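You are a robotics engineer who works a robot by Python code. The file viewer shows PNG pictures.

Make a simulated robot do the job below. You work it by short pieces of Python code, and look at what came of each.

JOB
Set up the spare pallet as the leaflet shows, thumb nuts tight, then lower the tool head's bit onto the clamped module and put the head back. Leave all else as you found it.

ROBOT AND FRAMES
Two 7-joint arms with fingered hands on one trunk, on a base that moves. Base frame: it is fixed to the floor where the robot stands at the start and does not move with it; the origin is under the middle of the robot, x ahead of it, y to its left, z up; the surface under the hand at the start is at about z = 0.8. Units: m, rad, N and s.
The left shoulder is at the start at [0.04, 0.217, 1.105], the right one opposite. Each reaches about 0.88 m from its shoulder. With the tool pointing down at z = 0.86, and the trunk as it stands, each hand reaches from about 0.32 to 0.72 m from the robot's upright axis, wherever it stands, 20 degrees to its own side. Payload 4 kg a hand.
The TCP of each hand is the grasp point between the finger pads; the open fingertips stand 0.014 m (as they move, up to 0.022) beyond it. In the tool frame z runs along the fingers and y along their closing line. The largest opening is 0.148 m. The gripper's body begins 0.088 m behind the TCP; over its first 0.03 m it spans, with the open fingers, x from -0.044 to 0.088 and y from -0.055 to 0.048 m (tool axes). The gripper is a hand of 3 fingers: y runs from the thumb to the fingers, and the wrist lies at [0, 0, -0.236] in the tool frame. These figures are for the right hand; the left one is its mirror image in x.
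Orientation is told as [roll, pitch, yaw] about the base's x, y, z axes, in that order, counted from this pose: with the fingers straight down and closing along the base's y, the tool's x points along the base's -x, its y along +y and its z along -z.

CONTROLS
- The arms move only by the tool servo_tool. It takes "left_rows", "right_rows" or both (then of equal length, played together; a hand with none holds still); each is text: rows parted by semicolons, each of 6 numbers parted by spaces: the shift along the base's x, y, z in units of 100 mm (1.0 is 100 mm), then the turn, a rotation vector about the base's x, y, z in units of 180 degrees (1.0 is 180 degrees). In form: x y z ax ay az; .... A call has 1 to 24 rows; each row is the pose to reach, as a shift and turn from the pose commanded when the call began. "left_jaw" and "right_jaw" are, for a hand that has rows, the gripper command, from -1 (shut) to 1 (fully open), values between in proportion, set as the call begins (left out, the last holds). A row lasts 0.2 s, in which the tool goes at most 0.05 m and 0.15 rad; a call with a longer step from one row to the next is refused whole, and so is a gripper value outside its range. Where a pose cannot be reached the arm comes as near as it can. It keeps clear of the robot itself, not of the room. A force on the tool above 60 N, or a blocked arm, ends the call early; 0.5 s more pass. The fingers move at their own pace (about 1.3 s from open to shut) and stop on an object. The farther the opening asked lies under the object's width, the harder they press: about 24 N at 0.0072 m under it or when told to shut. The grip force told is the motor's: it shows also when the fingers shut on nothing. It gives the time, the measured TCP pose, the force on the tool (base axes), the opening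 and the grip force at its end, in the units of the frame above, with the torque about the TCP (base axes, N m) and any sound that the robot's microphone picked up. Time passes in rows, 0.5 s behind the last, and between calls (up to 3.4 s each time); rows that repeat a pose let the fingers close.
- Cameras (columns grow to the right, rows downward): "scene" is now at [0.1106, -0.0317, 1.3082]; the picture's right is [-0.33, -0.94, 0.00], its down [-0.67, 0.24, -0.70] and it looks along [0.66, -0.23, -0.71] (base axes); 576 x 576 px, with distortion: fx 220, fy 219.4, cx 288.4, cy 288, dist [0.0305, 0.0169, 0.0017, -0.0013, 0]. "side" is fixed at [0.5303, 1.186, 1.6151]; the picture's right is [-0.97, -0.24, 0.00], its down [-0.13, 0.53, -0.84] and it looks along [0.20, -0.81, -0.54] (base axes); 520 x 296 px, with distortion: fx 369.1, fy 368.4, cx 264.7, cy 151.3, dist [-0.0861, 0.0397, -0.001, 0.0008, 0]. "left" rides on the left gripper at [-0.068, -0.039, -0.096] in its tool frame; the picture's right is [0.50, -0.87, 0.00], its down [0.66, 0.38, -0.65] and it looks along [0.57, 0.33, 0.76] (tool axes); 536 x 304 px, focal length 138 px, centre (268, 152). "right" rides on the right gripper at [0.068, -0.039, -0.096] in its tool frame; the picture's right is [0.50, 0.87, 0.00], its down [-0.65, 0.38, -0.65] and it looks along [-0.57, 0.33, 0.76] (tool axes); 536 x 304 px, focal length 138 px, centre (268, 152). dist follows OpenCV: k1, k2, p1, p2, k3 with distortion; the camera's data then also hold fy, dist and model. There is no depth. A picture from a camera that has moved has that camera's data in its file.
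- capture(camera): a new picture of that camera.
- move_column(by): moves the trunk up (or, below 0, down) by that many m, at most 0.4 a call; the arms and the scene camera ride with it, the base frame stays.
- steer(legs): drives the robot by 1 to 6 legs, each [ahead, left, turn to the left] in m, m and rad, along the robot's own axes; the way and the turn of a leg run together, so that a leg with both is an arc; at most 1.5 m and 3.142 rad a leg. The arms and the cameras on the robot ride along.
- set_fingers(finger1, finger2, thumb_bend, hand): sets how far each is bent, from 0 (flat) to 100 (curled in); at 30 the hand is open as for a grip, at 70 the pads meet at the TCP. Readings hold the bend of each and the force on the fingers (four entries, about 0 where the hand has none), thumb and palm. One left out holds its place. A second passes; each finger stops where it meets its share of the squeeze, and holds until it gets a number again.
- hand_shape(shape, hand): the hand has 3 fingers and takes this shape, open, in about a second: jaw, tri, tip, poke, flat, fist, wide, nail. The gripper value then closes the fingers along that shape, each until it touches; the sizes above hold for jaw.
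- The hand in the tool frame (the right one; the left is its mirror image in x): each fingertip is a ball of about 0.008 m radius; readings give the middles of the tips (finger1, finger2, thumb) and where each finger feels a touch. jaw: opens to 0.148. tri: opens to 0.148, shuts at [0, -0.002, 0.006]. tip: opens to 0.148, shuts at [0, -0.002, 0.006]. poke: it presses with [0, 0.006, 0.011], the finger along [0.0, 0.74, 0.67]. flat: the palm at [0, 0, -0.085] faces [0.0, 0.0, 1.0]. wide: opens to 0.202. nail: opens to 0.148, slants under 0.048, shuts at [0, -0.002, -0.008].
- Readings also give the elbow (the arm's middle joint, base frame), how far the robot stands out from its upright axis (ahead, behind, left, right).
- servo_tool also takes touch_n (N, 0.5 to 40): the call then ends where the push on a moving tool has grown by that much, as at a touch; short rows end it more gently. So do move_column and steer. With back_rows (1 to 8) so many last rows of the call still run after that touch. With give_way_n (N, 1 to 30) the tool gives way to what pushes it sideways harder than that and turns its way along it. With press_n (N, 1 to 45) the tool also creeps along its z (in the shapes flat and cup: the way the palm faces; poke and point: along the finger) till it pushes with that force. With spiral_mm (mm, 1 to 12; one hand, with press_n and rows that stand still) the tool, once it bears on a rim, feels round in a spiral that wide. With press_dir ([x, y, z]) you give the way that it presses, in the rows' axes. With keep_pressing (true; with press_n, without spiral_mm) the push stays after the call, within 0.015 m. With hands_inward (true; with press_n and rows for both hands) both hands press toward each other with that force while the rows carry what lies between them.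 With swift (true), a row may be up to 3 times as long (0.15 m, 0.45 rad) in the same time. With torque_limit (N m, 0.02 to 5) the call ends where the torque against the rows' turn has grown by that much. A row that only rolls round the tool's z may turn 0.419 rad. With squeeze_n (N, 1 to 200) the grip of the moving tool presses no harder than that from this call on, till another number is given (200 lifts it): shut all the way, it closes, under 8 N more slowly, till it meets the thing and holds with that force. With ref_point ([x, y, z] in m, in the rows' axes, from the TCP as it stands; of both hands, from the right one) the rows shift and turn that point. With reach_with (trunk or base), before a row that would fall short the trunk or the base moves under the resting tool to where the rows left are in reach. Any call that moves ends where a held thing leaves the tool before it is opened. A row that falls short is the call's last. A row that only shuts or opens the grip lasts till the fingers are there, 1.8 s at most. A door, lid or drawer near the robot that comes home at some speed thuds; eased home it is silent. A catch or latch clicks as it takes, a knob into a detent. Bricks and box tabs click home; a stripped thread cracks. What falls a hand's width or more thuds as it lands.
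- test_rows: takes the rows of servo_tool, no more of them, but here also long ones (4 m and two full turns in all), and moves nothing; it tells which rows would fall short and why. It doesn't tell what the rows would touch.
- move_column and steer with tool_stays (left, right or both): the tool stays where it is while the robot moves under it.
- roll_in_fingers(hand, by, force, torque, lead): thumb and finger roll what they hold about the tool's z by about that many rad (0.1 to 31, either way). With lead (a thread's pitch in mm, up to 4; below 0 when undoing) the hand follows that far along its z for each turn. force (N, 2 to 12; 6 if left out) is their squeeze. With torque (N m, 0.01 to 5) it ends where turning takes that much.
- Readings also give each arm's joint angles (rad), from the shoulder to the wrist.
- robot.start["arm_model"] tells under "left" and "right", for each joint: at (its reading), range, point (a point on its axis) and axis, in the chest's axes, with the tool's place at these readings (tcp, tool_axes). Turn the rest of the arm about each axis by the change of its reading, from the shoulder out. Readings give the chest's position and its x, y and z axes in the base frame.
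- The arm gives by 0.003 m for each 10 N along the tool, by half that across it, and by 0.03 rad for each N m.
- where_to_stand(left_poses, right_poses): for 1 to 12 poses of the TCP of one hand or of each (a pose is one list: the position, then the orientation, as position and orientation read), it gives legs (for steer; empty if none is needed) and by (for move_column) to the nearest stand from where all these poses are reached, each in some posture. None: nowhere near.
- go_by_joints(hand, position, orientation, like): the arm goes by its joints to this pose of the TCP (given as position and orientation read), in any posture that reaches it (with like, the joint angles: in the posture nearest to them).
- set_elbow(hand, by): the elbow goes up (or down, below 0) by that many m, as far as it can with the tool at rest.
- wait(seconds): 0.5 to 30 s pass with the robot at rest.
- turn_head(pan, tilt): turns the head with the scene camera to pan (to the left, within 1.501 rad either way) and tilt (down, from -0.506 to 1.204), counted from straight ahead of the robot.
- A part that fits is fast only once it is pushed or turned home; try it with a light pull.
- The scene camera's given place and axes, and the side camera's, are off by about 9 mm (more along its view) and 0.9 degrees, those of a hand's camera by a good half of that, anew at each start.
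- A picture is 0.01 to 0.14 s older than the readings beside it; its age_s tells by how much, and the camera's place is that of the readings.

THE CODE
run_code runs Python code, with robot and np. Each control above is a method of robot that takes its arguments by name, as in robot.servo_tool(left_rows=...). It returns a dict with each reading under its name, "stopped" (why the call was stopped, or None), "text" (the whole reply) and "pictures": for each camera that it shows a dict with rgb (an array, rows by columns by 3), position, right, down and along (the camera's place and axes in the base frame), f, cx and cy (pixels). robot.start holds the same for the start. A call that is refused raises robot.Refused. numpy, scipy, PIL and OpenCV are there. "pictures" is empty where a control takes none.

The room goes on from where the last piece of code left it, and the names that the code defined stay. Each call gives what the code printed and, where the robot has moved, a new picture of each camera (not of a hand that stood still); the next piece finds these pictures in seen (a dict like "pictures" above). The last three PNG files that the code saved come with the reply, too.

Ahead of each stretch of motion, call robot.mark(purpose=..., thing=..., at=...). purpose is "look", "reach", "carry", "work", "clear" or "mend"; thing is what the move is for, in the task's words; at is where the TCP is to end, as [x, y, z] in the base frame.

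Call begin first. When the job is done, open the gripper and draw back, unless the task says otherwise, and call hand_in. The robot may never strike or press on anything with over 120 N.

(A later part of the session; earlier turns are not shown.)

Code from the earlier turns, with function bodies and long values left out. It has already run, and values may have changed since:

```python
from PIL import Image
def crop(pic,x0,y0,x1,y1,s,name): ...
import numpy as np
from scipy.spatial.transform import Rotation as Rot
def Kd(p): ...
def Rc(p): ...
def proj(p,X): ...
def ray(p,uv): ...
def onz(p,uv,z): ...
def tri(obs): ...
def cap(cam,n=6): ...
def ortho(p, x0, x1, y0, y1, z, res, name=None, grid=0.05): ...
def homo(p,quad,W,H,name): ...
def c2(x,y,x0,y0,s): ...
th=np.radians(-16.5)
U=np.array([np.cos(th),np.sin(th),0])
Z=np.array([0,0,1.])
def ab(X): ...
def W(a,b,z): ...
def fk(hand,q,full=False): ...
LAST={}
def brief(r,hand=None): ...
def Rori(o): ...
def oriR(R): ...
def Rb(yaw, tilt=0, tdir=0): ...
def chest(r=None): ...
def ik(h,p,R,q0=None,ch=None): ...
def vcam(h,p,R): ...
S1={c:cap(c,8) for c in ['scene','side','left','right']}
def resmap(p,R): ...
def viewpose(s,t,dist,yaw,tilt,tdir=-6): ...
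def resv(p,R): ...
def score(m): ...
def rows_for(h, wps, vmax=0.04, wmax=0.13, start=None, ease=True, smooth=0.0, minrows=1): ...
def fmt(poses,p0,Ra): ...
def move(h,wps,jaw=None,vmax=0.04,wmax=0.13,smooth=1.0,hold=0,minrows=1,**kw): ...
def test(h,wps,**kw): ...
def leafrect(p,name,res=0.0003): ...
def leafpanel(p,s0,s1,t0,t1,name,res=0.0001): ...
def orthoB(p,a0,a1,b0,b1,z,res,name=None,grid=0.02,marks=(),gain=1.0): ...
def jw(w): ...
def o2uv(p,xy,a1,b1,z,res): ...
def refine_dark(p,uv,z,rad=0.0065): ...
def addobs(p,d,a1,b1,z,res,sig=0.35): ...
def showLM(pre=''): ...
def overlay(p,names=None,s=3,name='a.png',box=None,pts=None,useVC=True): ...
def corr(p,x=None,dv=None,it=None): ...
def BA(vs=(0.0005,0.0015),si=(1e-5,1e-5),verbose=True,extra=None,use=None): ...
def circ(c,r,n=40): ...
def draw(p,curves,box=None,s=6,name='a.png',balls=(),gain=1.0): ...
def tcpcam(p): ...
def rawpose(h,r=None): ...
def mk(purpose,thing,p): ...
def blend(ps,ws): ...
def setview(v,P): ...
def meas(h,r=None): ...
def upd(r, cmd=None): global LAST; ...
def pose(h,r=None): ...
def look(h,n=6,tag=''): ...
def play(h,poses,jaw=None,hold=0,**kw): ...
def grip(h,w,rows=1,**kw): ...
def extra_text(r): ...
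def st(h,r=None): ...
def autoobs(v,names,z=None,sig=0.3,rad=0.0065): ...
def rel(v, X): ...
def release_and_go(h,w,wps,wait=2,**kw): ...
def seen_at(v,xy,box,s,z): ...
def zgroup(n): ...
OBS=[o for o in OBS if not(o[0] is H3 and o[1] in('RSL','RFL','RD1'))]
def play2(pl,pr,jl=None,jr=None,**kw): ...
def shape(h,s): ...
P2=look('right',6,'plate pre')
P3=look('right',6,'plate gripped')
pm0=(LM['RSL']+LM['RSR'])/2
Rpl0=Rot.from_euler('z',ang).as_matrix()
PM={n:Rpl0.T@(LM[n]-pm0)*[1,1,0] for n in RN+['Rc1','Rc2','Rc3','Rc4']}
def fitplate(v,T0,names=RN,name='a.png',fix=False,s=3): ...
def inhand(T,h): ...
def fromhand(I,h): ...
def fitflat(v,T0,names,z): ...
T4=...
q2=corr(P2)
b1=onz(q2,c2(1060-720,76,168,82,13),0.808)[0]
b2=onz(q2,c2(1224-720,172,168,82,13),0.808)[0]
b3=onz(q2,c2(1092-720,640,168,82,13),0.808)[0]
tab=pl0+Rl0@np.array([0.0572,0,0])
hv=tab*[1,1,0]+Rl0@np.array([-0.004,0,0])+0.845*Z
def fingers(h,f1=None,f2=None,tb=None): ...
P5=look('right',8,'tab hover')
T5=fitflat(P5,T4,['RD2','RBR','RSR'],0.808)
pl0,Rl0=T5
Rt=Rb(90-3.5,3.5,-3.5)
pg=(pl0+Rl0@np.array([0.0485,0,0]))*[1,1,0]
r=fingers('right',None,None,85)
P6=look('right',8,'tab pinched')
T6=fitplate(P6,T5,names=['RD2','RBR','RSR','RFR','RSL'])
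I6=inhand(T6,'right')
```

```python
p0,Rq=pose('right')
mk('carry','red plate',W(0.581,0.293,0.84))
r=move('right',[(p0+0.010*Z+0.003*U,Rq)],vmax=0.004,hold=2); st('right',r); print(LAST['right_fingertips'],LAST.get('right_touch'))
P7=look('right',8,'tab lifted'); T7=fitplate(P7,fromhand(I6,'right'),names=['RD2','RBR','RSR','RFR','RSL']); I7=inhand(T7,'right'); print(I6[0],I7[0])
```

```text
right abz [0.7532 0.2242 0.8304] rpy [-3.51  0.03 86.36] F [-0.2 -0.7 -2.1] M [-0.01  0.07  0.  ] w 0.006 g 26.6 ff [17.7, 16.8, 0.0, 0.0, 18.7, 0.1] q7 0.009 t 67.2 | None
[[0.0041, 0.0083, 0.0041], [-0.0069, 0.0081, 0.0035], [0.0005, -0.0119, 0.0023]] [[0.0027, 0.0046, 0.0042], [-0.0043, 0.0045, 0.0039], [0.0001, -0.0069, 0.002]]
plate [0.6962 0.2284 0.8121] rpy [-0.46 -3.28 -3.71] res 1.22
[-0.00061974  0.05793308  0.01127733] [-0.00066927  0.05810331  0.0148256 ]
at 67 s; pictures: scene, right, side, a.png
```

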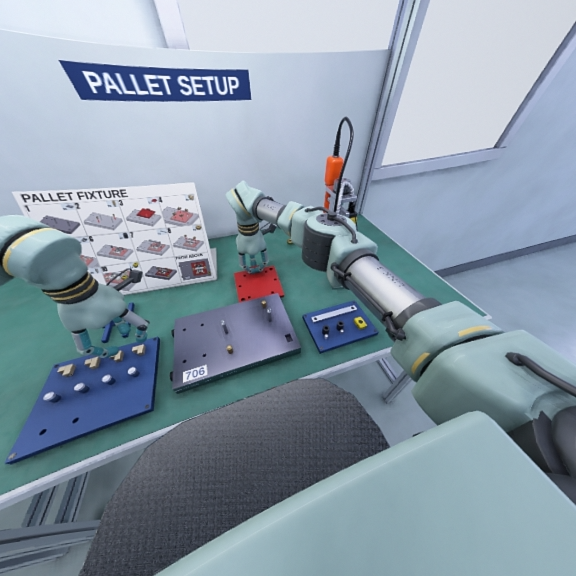

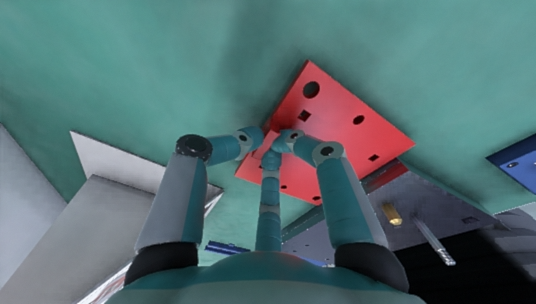

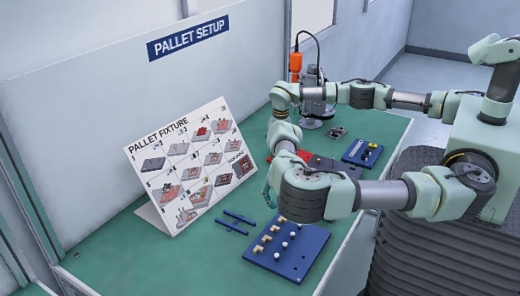

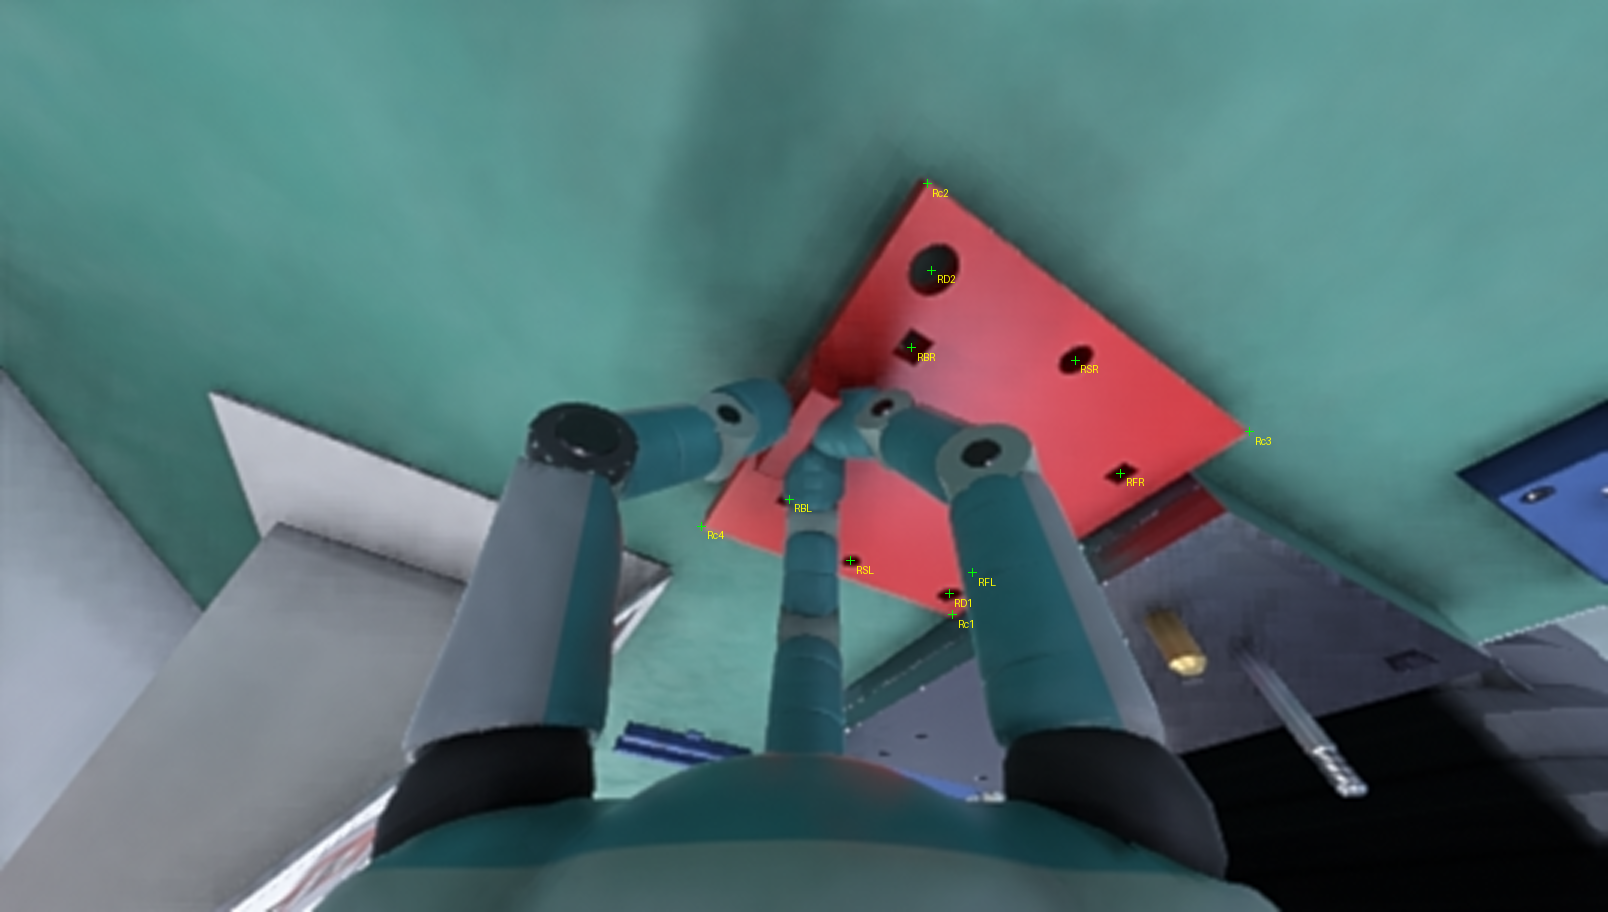

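```python
r=upd(robot.wait(seconds=1.0),{}); st('right',r); print(LAST['right_fingertips'],LAST.get('right_touch'),LAST['right_bend'])
P8=look('right',8,'tab held'); T8=fitplate(P8,T7,names=['RD2','RBR','RSR','RFR','RSL'],name=None); I8=inhand(T8,'right'); print(I7[0],I8[0])
for v in (P6,P7,P8):
    print(refine_dark(corr(v,None,np.zeros(6)),np.array([311,89.5]),0.815,0.0105),refine_dark(corr(v,None,np.zeros(6)),np.array([303.5,115.5]),0.815,0.0085))
Image.fromarray(np.vstack([draw(v,[],(215,105,325,170),8,None) for v in (P6,P8)])).save('a.png')
crop(cap('scene',6),225,225,300,305,12,'b.png');
```

```text
right abz [0.7533 0.2243 0.8305] rpy [-3.55  0.04 86.35] F [-0.7  0.2 -2.3] M [0.03 0.05 0.03] w 0.006 g 26.6 ff [17.9, 16.7, 0.0, 0.0, 18.8, 0.1] q7 0.009 t 68.2 | None
[[0.0041, 0.0083, 0.0041], [-0.0069, 0.0081, 0.0035], [0.0005, -0.0119, 0.0023]] [[0.0034, 0.0043, 0.0038], [-0.0039, 0.0047, 0.0043], [-0.0002, -0.0072, 0.0021]] [70.0, 70.0, 65.0]
plate [0.6963 0.2284 0.8121] rpy [-0.47 -3.36 -3.63] res 1.27
[-0.00066927  0.05810331  0.0148256 ] [-0.00056422  0.05810676  0.01487197]
[310.68177427  89.91071741] [302.19198261 116.20657274]
[310.62802288  89.77952794] [302.40144754 115.65472596]
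[310.60109543  89.6935546 ] [302.32469607 115.57610001]
at 68 s; pictures: scene, side, a.png, b.png
```

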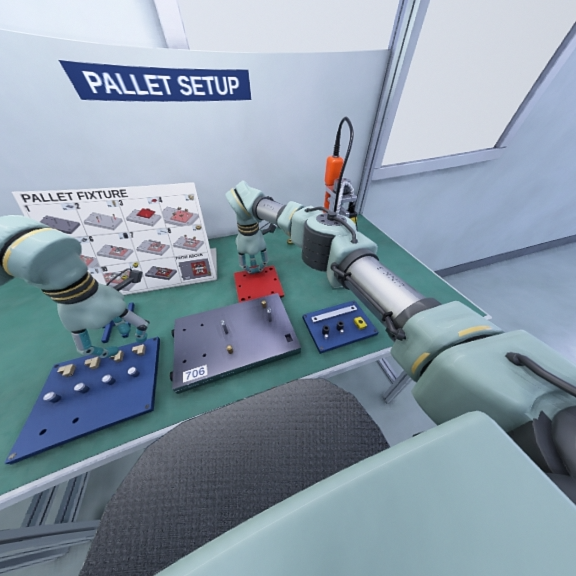

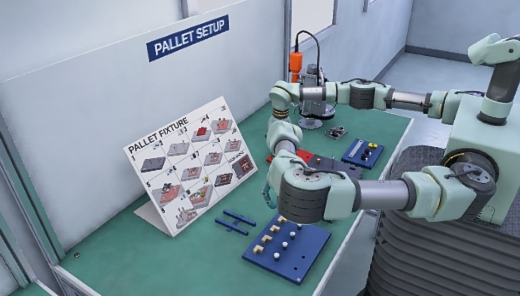

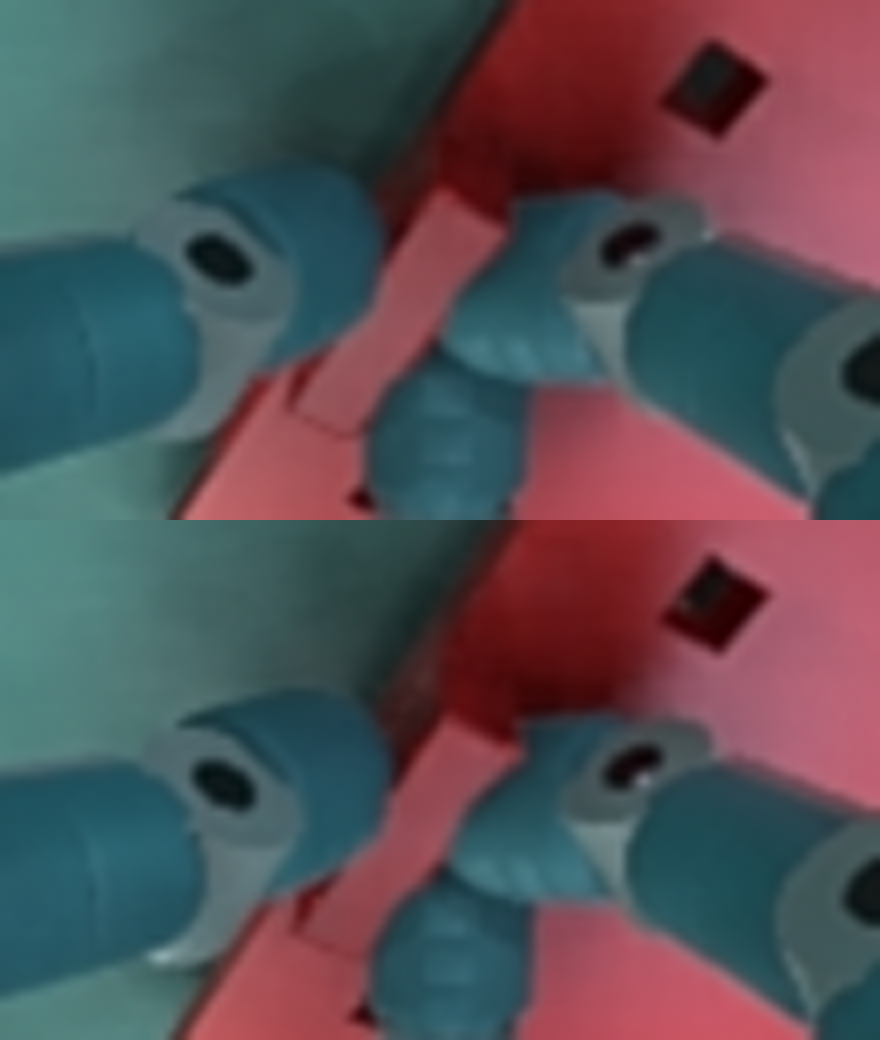

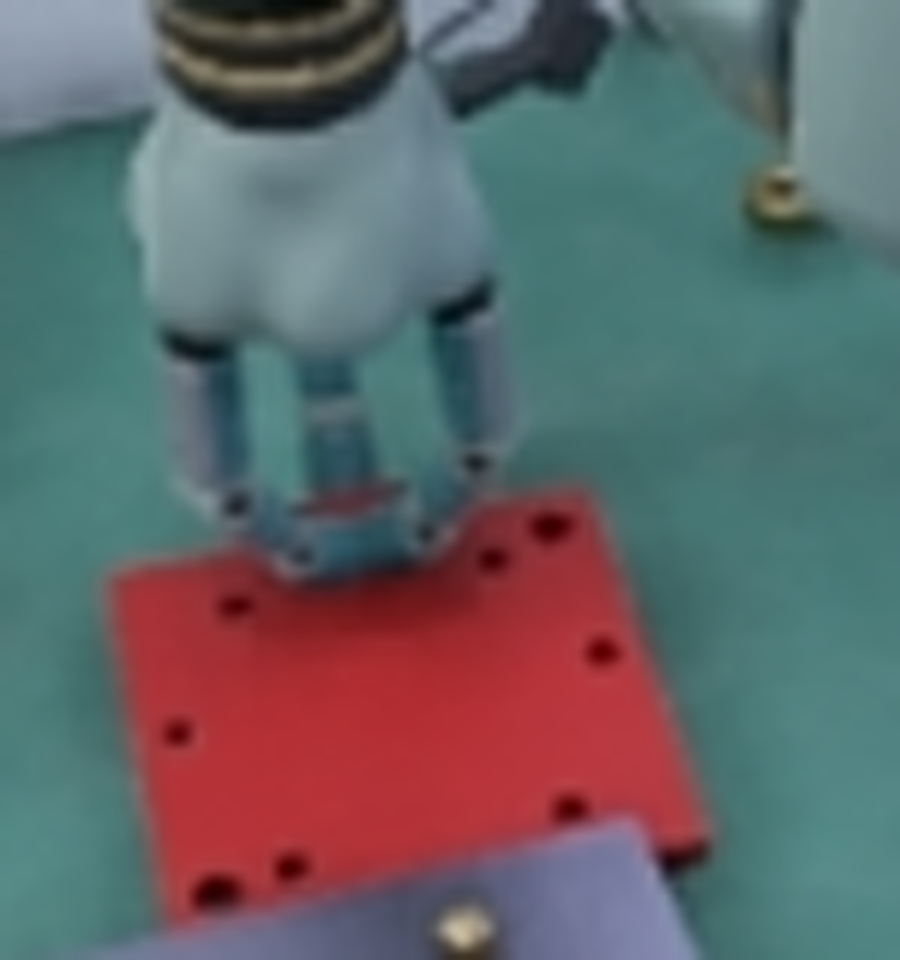

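```python
def totool(v,uv):
    q=corr(v,None,np.zeros(6)); t,R=v['tcp']; return R.T@(q['position']-t),R.T@ray(q,uv)[0]
def joint(v,xy,tip,off=0.010,s=3):
    o,d=totool(v,c2(xy[0],xy[1],0,0,s)); e=np.array([tip[0],tip[1],0]); e/=np.linalg.norm(e); n=np.array([-e[1],e[0],0]); n*=np.sign(n@o)
    k=(off-n@o)/(n@d); X=o+k*d; return round(X@e,4),round(X[2],4)
for nm,v,tip,pts in [('P2 finger',P2,(0.0862,0.0493,-0.0046),[(1278,430),(1252,288)]),('P3 finger',P3,(0.0738,0.0382,0.0044),[(1182,414),(1139,290)]),('P2 thumb',P2,(0,-0.0995,-0.0043),[(372,418),(336,279)]),('P3 thumb',P3,(0,-0.0721,0.0085),[(456,418),(517,313)]),('P7 finger',P7,(0.007,0.004,0.004),[(981,453),(882,406)])]:
    for off in [0.009,0.011]:
        J=[joint(v,p_,tip,off) for p_ in pts]+[(round(np.hypot(tip[0],tip[1]),4),tip[2])]
        d=np.diff(np.array(J),axis=0); print(nm,off,J,'len',np.linalg.norm(d,axis=1).round(4),'lean',np.degrees(np.arctan2(d[:,0],d[:,1])).round(1))
a=draw(P3,[],(335,65,425,160),9,None,gain=1.3); b=draw(P3,[],(245,180,290,260),9,None,gain=1.3); c=draw(S1['scene'],[],(345,235,435,325),9,None)
H=max(x.shape[0] for x in (a,b,c)); Image.fromarray(np.hstack([np.pad(x,((0,H-x.shape[0]),(0,0),(0,0))) for x in (a,b,c)])).save('a.png')
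```

```text
P2 finger 0.009 [(np.float64(0.0758), np.float64(-0.0532)), (np.float64(0.0924), np.float64(-0.0244)), (np.float64(0.0993), -0.0046)] len [0.0332 0.021 ] lean [30.  19.2]
P2 finger 0.011 [(np.float64(0.0745), np.float64(-0.0546)), (np.float64(0.0906), np.float64(-0.0268)), (np.float64(0.0993), -0.0046)] len [0.0321 0.0238] lean [30.1 21.4]
P3 finger 0.009 [(np.float64(0.0687), np.float64(-0.0477)), (np.float64(0.0806), np.float64(-0.0159)), (np.float64(0.0831), 0.0044)] len [0.034  0.0205] lean [20.5  7. ]
P3 finger 0.011 [(np.float64(0.0678), np.float64(-0.0494)), (np.float64(0.0793), np.float64(-0.0187)), (np.float64(0.0831), 0.0044)] len [0.0328 0.0234] lean [20.5  9.3]
P2 thumb 0.009 [(np.float64(0.0744), np.float64(-0.0496)), (np.float64(0.0956), np.float64(-0.0249)), (np.float64(0.0995), -0.0043)] len [0.0326 0.021 ] lean [40.6 10.7]
P2 thumb 0.011 [(np.float64(0.0732), np.float64(-0.0512)), (np.float64(0.0937), np.float64(-0.0273)), (np.float64(0.0995), -0.0043)] len [0.0315 0.0237] lean [40.6 14.2]
P3 thumb 0.009 [(np.float64(0.0671), np.float64(-0.0444)), (np.float64(0.0741), np.float64(-0.0122)), (np.float64(0.0721), 0.0085)] len [0.033  0.0208] lean [12.3 -5.5]
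P3 thumb 0.011 [(np.float64(0.0662), np.float64(-0.0462)), (np.float64(0.0729), np.float64(-0.015)), (np.float64(0.0721), 0.0085)] len [0.0319 0.0235] lean [12.1 -1.9]
P7 finger 0.009 [(np.float64(0.0424), np.float64(-0.038)), (np.float64(0.0269), np.float64(-0.011)), (np.float64(0.0081), 0.004)] len [0.0311 0.0241] lean [-29.9 -51.4]
P7 finger 0.011 [(np.float64(0.0423), np.float64(-0.04)), (np.float64(0.0273), np.float64(-0.0139)), (np.float64(0.0081), 0.004)] len [0.0301 0.0262] lean [-29.9 -47. ]
Traceback (most recent call last):
  File "code44", line 11, in <module>
    a=draw(P3,[],(335,65,425,160),9,None,gain=1.3); b=draw(P3,[],(245,180,290,260),9,None,gain=1.3); c=draw(S1['scene'],[],(345,235,435,325),9,None)
                                                                                                       ~~~~^^^^^^^^^^^^^^^^^^^^^^^^^^^^^^^^^^^^^^^^^
  File "code21", line 10, in draw
    I=Image.fromarray(im); d=ImageDraw.Draw(I); q=corr(p); curves=list(curves)
                                                  ~~~~^^^
  File "code20", line 12, in corr
    x=CAL[p['hand']] if x is None else x
          ~^^^^^^^^
KeyError: 'hand'
at 68 s; pictures: none, as the robot has not moved
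```

```python
p0,Rq=pose('right')
mk('mend','red plate',p0-0.008*Z)
r=move('right',[(p0-0.0075*Z+0.001*U,Rq)],vmax=0.004); st('right',r)
pl0=T8[0]*[1,1,0]+0.001*U; Rl0=Rot.from_euler('z',th+np.radians(-3.63)).as_matrix()
Rp=Rb(90-3.63,3.5,-3.63); pg=pl0+Rl0@np.array([0.015,0,0])
mk('reach','red plate',pg+0.8125*Z)
p0,Rq=pose('right')
r=play('right',[(p0,Rq),(p0+0.003*Z,Rq),(p0+0.015*Z,Rq)]+rows_for('right',[(p0+0.028*Z-0.01*U,Rq),(pg+0.845*Z,Rp)],0.012,start=(p0+0.015*Z,Rq),smooth=0.5),jaw=0.76); st('right',r); print(LAST['right_fingertips'],LAST['right_bend'])
P9=look('right',8,'plate hover 2'); T9=fitflat(P9,(pl0+0.808*Z,Rl0),['RD2','RBR','RSR','RFR','RSL','RBL'],0.808)
overlay(P9,names=[],pts={n:T9[0]+T9[1]@PM[n] for n in PM},useVC=False)
```

```text
right abz [0.7548 0.2262 0.823 ] rpy [-3.4   0.02 86.49] F [ 0.4 -1.  -1.2] M [0.03 0.2  0.01] w 0.006 g 28.2 ff [18.6, 17.5, 0.1, 0.1, 20.4, 0.0] q7 -0.01 t 69.4 | None
right abz [0.7122 0.2273 0.8451] rpy [-3.53 -0.02 86.38] F [-0.3 -0.1 -0.4] M [-0.02  0.02  0.01] w 0.1778 g 0.0 ff [0.0, 0.0, 0.0, 0.1, 0.0, 0.0] q7 0.243 t 74.3 | None
[[0.0839, 0.0491, -0.0041], [-0.0843, 0.049, -0.0042], [-0.0003, -0.0967, -0.003]] [17.0, 17.0, 12.0]
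flat [0.697  0.2297 0.808 ] -3.66 0.0004
at 74 s; pictures: scene, right, side, a.png
```

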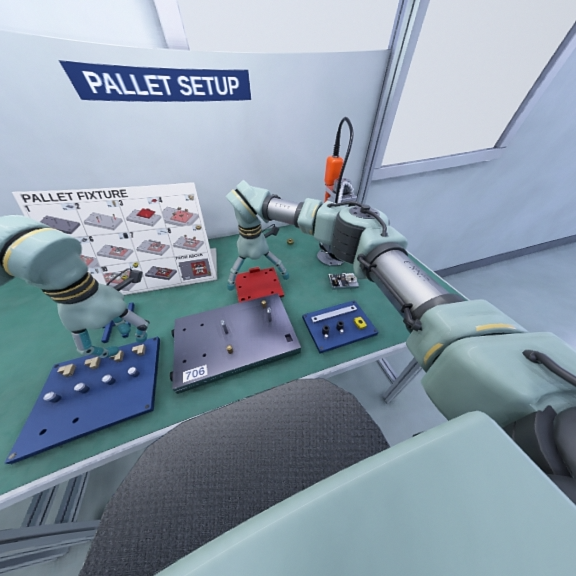

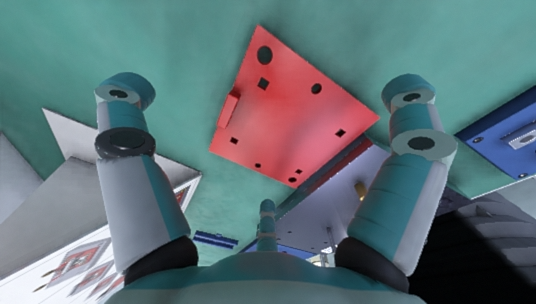

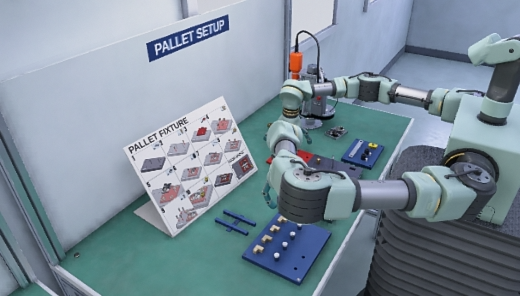

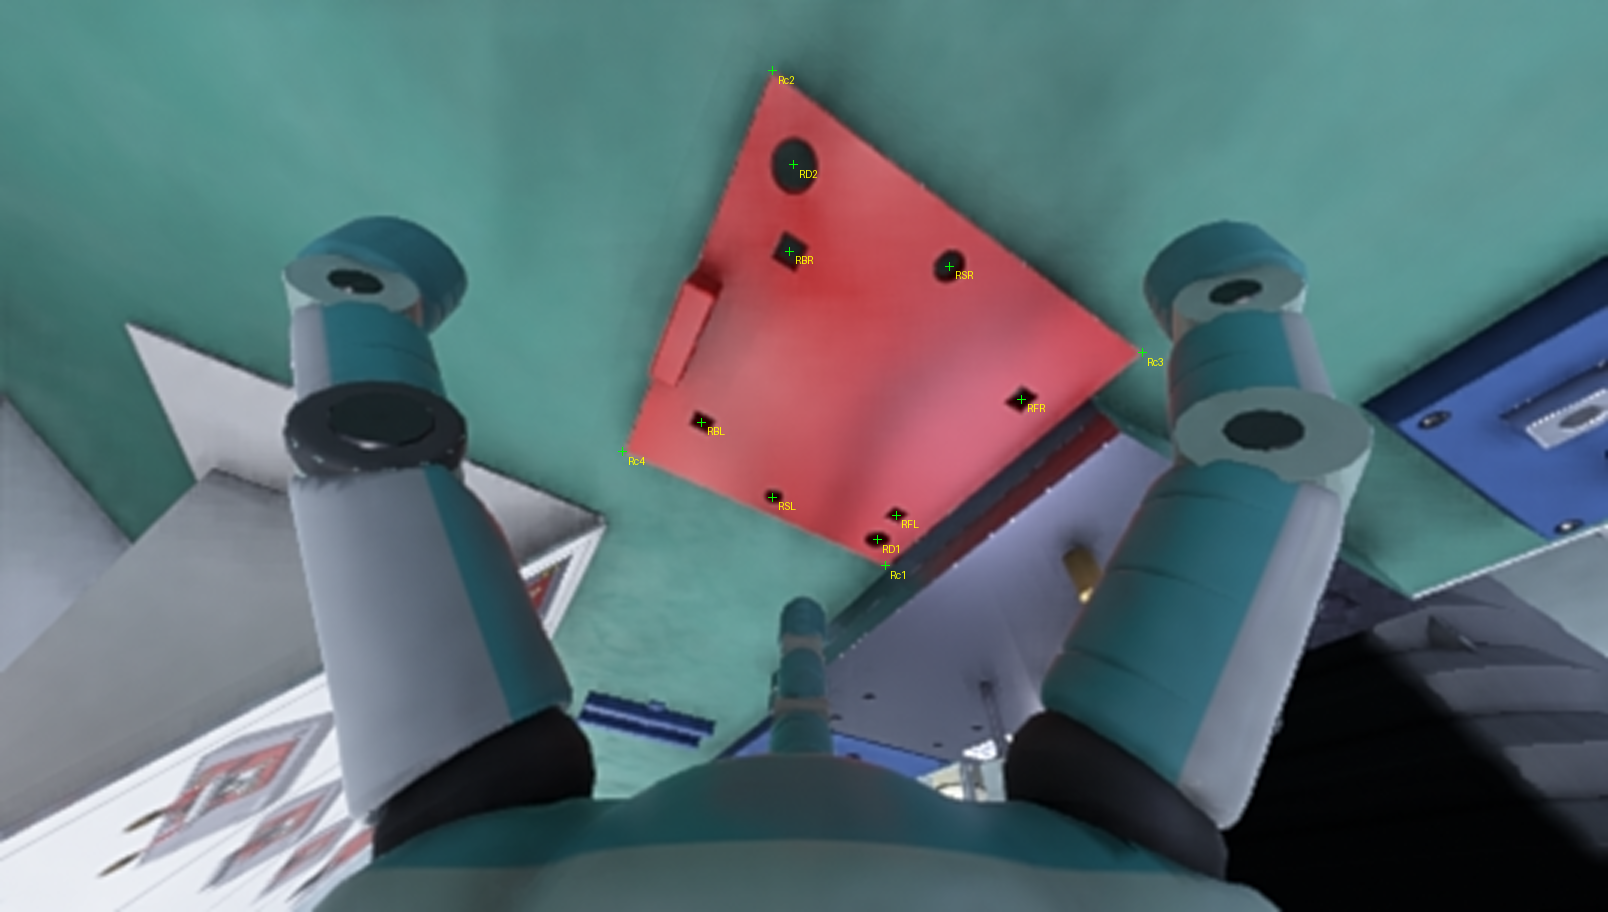

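```python
pl0,Rl0=T9
pg=(pl0+Rl0@np.array([0.015,0,0]))*[1,1,0]+0.8122*Z
r=move('right',[(pg,Rp)],vmax=0.015); st('right',r)
r=fingers('right',37,37,30); st('right',r)
P10=look('right',8,'fingers on'); T10=fitplate(P10,(pl0+0.005*U,Rl0),names=['RD2','RBR','RSR','RFR','RSL','RBL']); I10=inhand(T10,'right'); print(I10[0])
```

```text
right abz [0.7121 0.2286 0.8129] rpy [-3.58 -0.01 86.42] F [0.2 0.2 0.9] M [ 0.02 -0.    0.  ] w 0.1778 g 0.0 ff [0.1, 0.0, 0.0, 0.0, 0.0, 0.0] q7 0.267 t 75.6 | None
[[0.0757, 0.0403, 0.003], [-0.076, 0.0421, 0.0019], [0.0006, -0.0815, 0.0069]] [28.0, 27.0, 28.0] [8.4, 8.7, 0.0, 0.1, 0.1, 0.0] [[0.0701, 0.0404, 0.0016], [-0.0701, 0.0406, 0.0019], None]
right abz [0.712  0.2286 0.8134] rpy [-3.6  -0.01 86.44] F [-2.1  1.2  0.7] M [-0.03  0.06  0.03] w 0.1287 g 8.6 ff [8.4, 8.7, 0.0, 0.1, 0.1, 0.0] q7 0.265 t 76.6 | None
plate [0.7012 0.2294 0.8077] rpy [-0.01  0.2  -3.3 ] res 0.26
[-0.00020978  0.01114644  0.00506359]
at 77 s; pictures: scene, right, side, a.png
```

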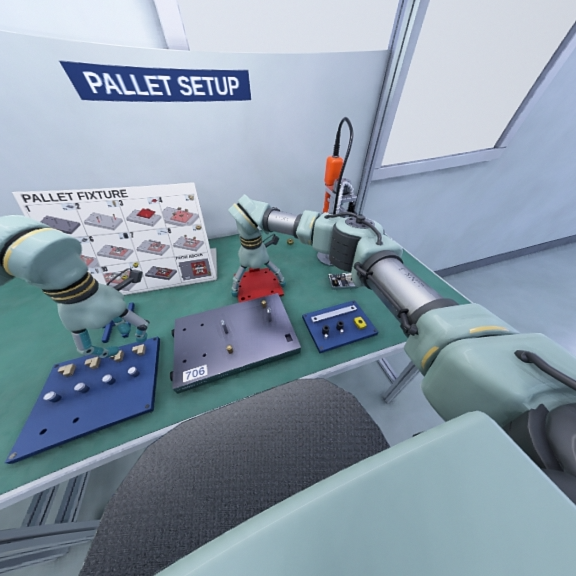

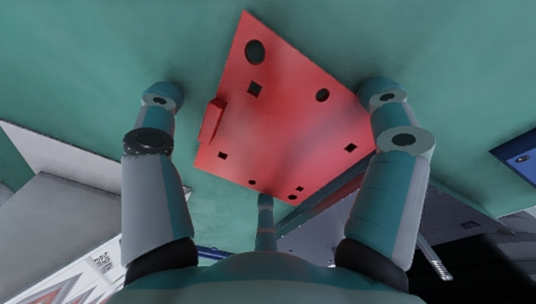

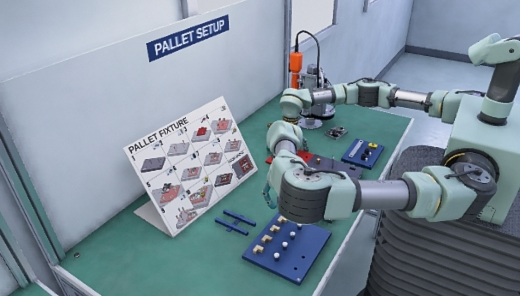

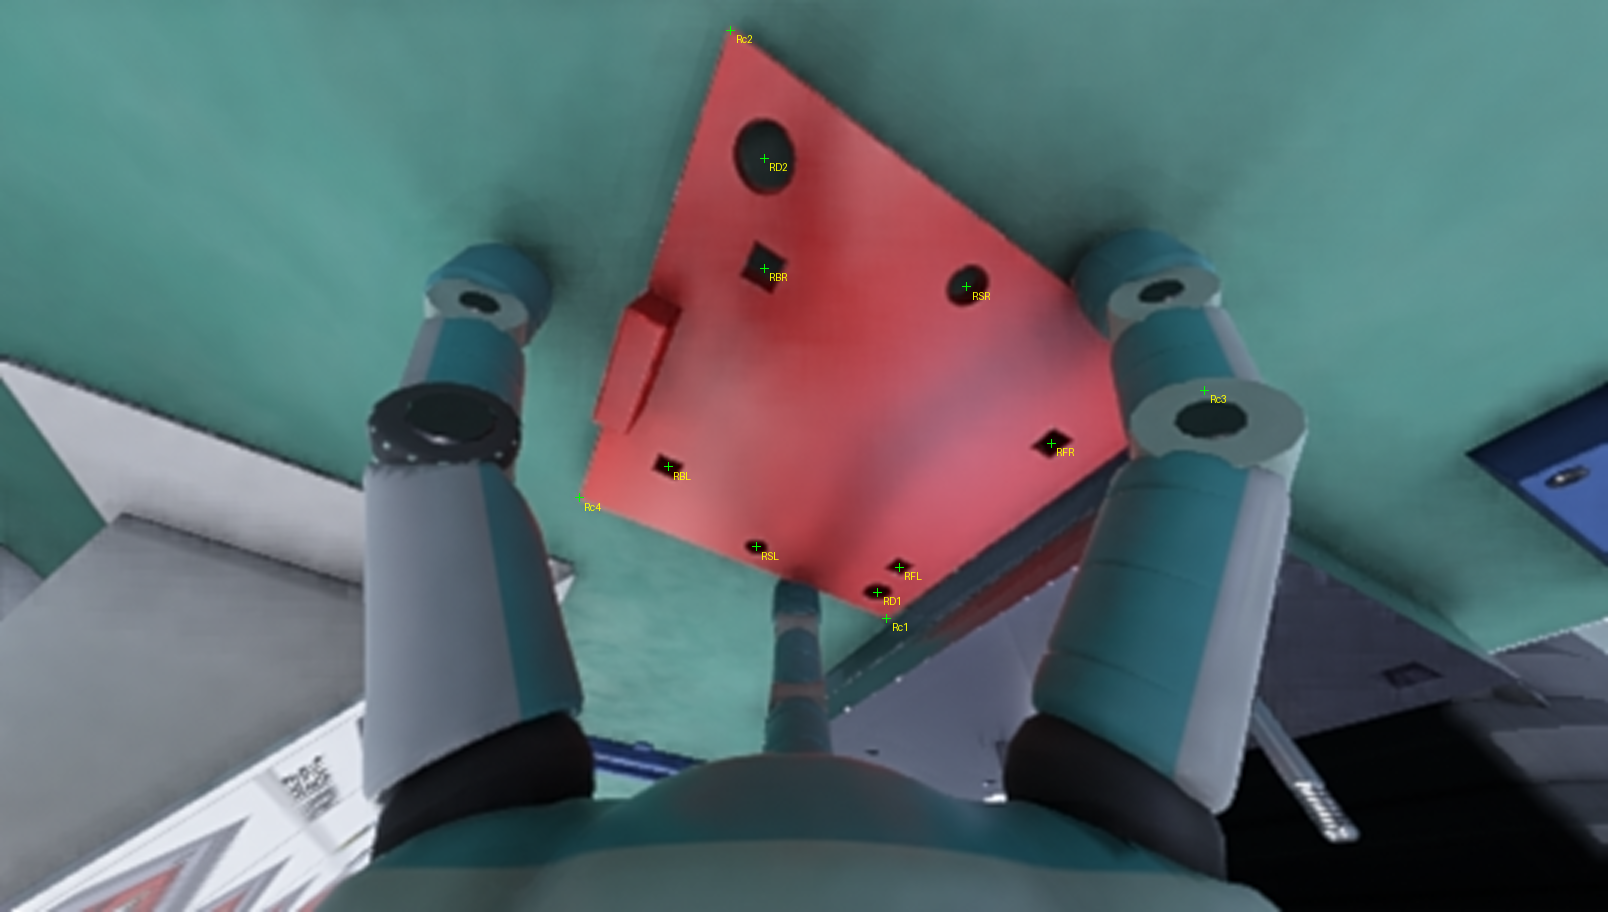

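```python
p0,Rq=pose('right')
r=move('right',[(p0-0.0055*Z,Rq)],vmax=0.002,hold=1); st('right',r); print(LAST['right_fingertips'],LAST.get('right_touch'))
r=fingers('right',48,48,45); st('right',r)
P11=look('right',8,'squeezed'); T11=fitplate(P11,(T10[0]+0.003*U,T10[1]),names=['RD2','RBR','RSR','RFR','RSL','RBL']); I11=inhand(T11,'right'); print(I11[0])
```

```text
right abz [0.7114 0.2287 0.8124] rpy [-3.34  0.   86.45] F [-2.1 -0.5  8.5] M [0.04 0.33 0.04] w 0.1292 g 8.7 ff [8.9, 8.5, 0.1, 0.0, 0.0, 0.1] q7 0.255 t 77.7 | None
[[0.0763, 0.0395, 0.0017], [-0.076, 0.0421, 0.0019], [0.0006, -0.0815, 0.0069]] [[0.0707, 0.0403, -0.0003], [-0.0709, 0.0417, -0.0008], None]
[[0.0763, 0.0395, 0.0017], [-0.076, 0.0421, 0.0019], [0.0005, -0.0726, 0.0079]] [27.0, 27.0, 32.0] [8.3, 7.9, 0.0, 0.0, 0.2, 0.0] [[0.0719, 0.042, 0.0017], [-0.072, 0.0424, 0.0001], None]
right abz [0.7116 0.2288 0.8121] rpy [-3.35 -0.04 86.45] F [-1.5 -0.3  7.7] M [0.   0.34 0.05] w 0.1215 g 8.2 ff [8.3, 7.9, 0.0, 0.0, 0.2, 0.0] q7 0.253 t 78.6 | None
plate [0.7006 0.2294 0.8088] rpy [-0.09  0.08 -3.35] res 0.24
[0.00013207 0.01124068 0.00266805]
at 79 s; pictures: scene, right, side, a.png
```

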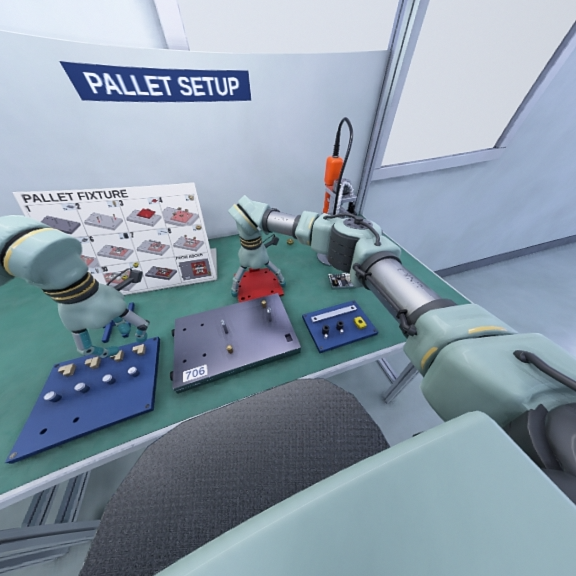

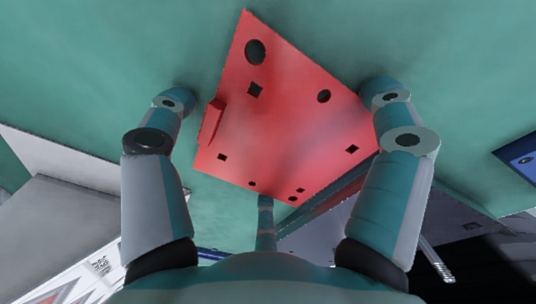

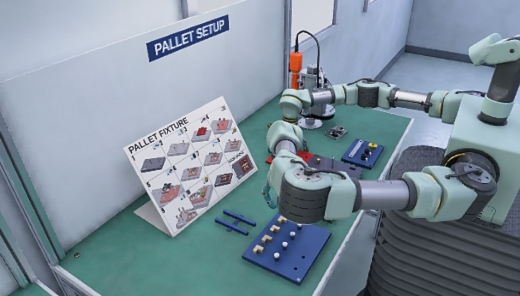

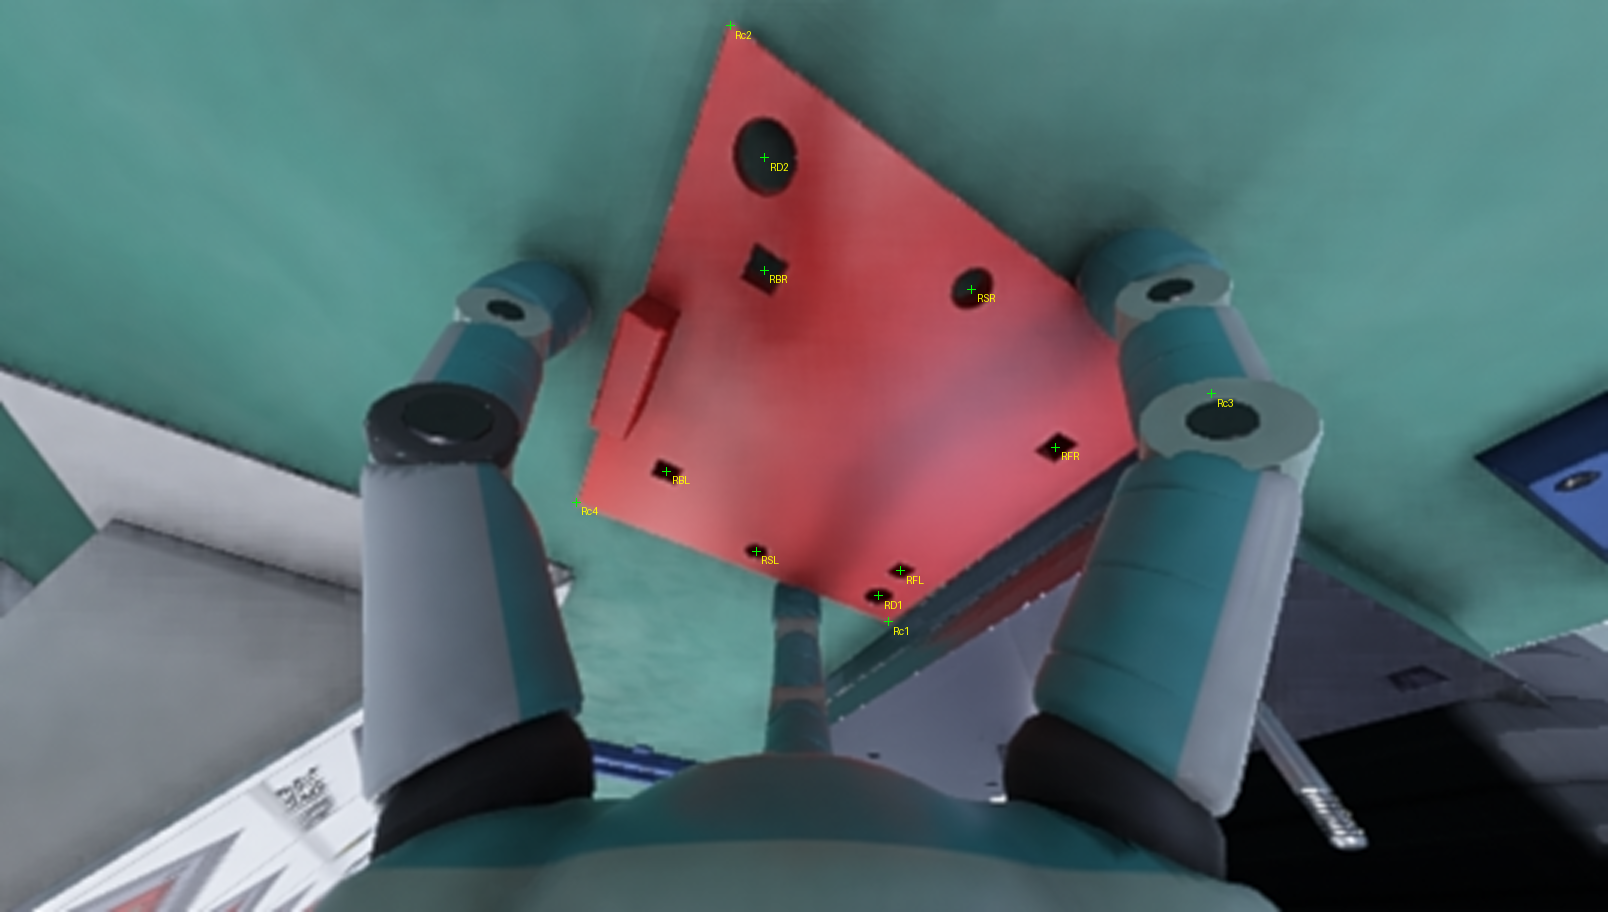

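```python
r=upd(robot.wait(seconds=0.5),{}); st('right',r); print(LAST['right_fingertips'],LAST.get('right_touch'),LAST['right_bend'])
P12=look('right',8,'squeezed2'); T12=fitplate(P12,T11,names=['RD2','RBR','RSR','RFR','RSL','RBL']); I12=inhand(T12,'right'); print(I12[0])
```

```text
right abz [0.7118 0.2289 0.8119] rpy [-3.38 -0.05 86.44] F [-1.9  0.3  7.9] M [-0.02  0.27  0.06] w 0.1204 g 8.4 ff [8.3, 8.0, 0.1, 0.1, 0.3, 0.0] q7 0.255 t 79.1 | None
[[0.0763, 0.0395, 0.0017], [-0.076, 0.0421, 0.0019], [-0.0003, -0.0712, 0.0073]] [[0.0724, 0.0419, 0.0009], [-0.0727, 0.0418, 0.0012], [0.0003, -0.0713, 0.0141]] [27.0, 27.0, 32.0]
plate [0.7007 0.2294 0.8085] rpy [-0.05  0.17 -3.35] res 0.27
[0.00015526 0.01124567 0.00269878]
at 79 s; pictures: scene, side, a.png
```

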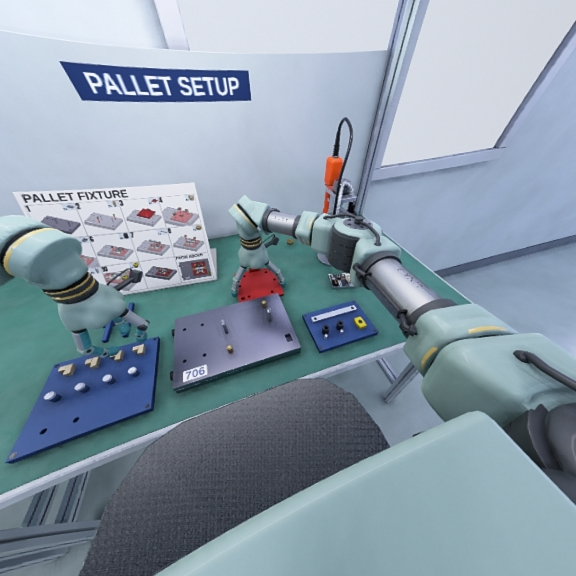

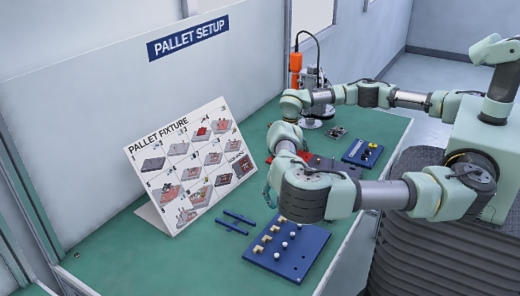

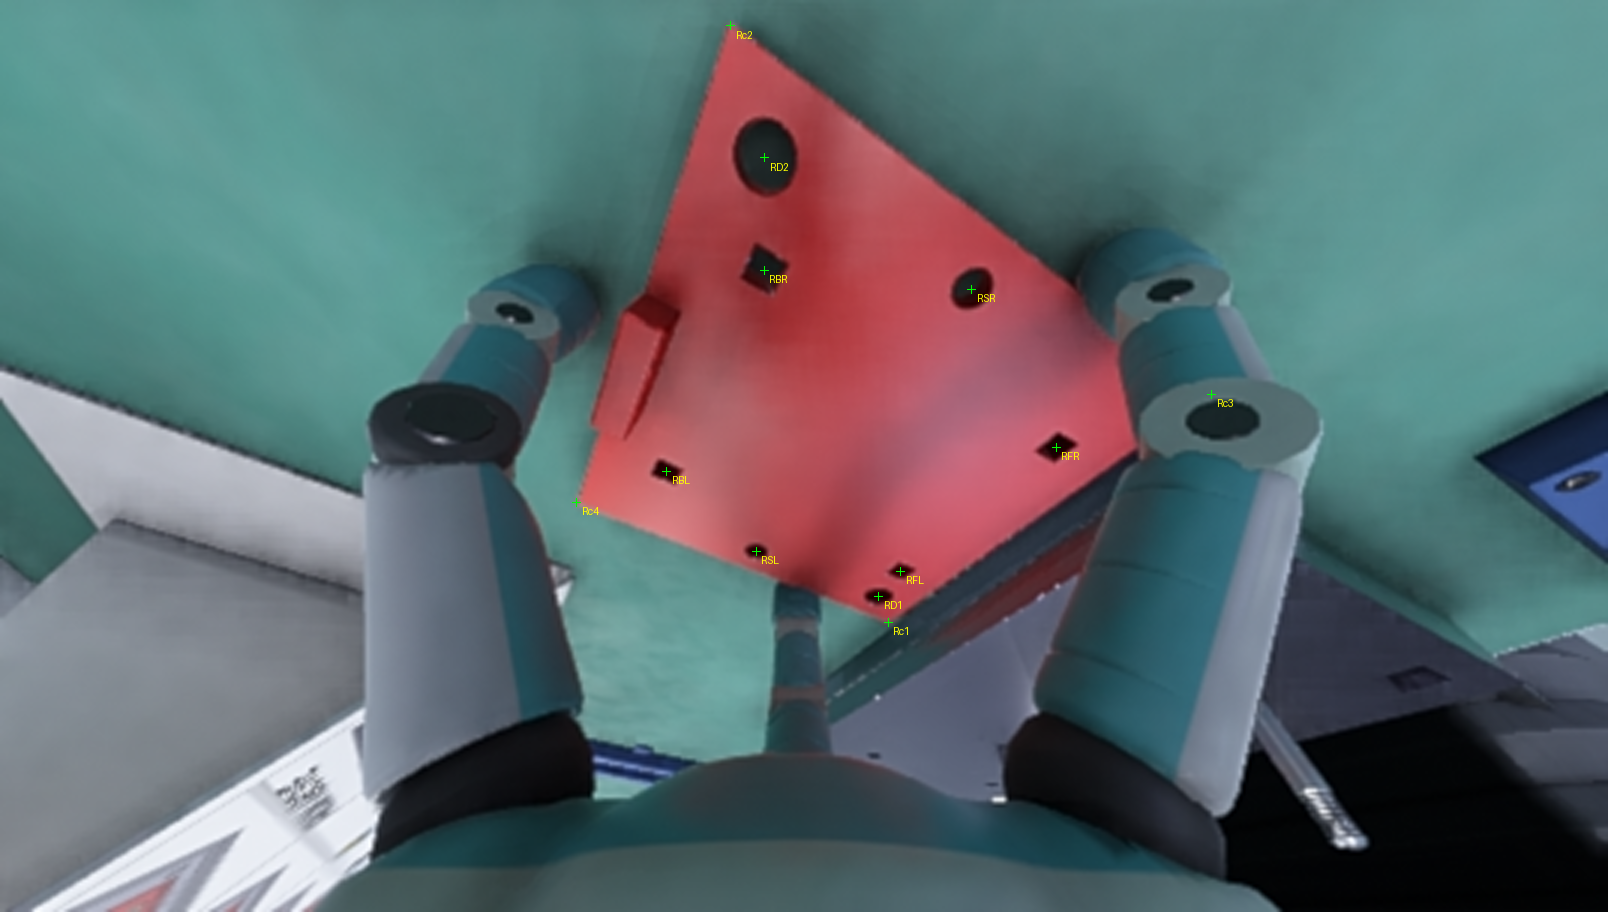

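```python
p0,Rq=pose('right'); piv=p0+Rq@np.array([0,0.041,0.002])
dR=Rot.from_rotvec(-Rq[:,0]*0+np.cross(-Z,Rl0[:,0])*np.radians(3.5)).as_matrix()
p1=piv+dR@(p0-piv); print(ab(p1-p0))
r=move('right',[(p1,dR@Rq)],wmax=0.03); st('right',r); print(LAST['right_fingertips'],LAST.get('right_touch'))
r=grip('right',0); st('right',r); print(LAST['right_fingertips'],LAST.get('right_touch'),LAST['right_bend'])
P13=look('right',8,'squeezed3'); T13=fitplate(P13,T12,names=['RD2','RBR','RSR','RFR','RSL','RBL']); I13=inhand(T13,'right'); print(I13[0])
```

```text
[-0.0003  0.      0.0025]
right abz [0.7116 0.2286 0.814 ] rpy [-6.72 -0.02 86.44] F [-1.1  0.6  5.7] M [ 0.    0.3  -0.07] w 0.1196 g 9.0 ff [8.9, 9.5, 0.0, 0.1, 0.1, 0.0] q7 0.335 t 80.2 | None
[[0.0763, 0.0395, 0.0017], [-0.076, 0.0421, 0.0019], [-0.0003, -0.0712, 0.0073]] [[0.0733, 0.0416, 0.0022], [-0.0732, 0.0428, 0.0019], None]
right abz [0.7112 0.2267 0.8149] rpy [-6.72  0.73 86.17] F [-2.5 -2.3  9.3] M [-0.46  0.34 -0.11] w 0.1433 g 23.8 ff [27.2, 18.4, 0.0, 0.2, 12.7, 0.0] q7 0.344 t 82.0 | None
[[0.073, 0.0368, 0.0043], [-0.0771, 0.0407, 0.0019], [-0.0012, -0.0611, 0.0099]] [[0.0691, 0.0395, 0.005], [-0.0728, 0.0411, -0.0005], [-0.0005, -0.0558, 0.0077]] [30.0, 26.0, 35.0]
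plate [0.7021 0.2294 0.8078] rpy [-0.12 -0.05 -3.64] res 0.19
[-0.00215371  0.01004969  0.00588745]
at 82 s; pictures: scene, right, side, a.png
```

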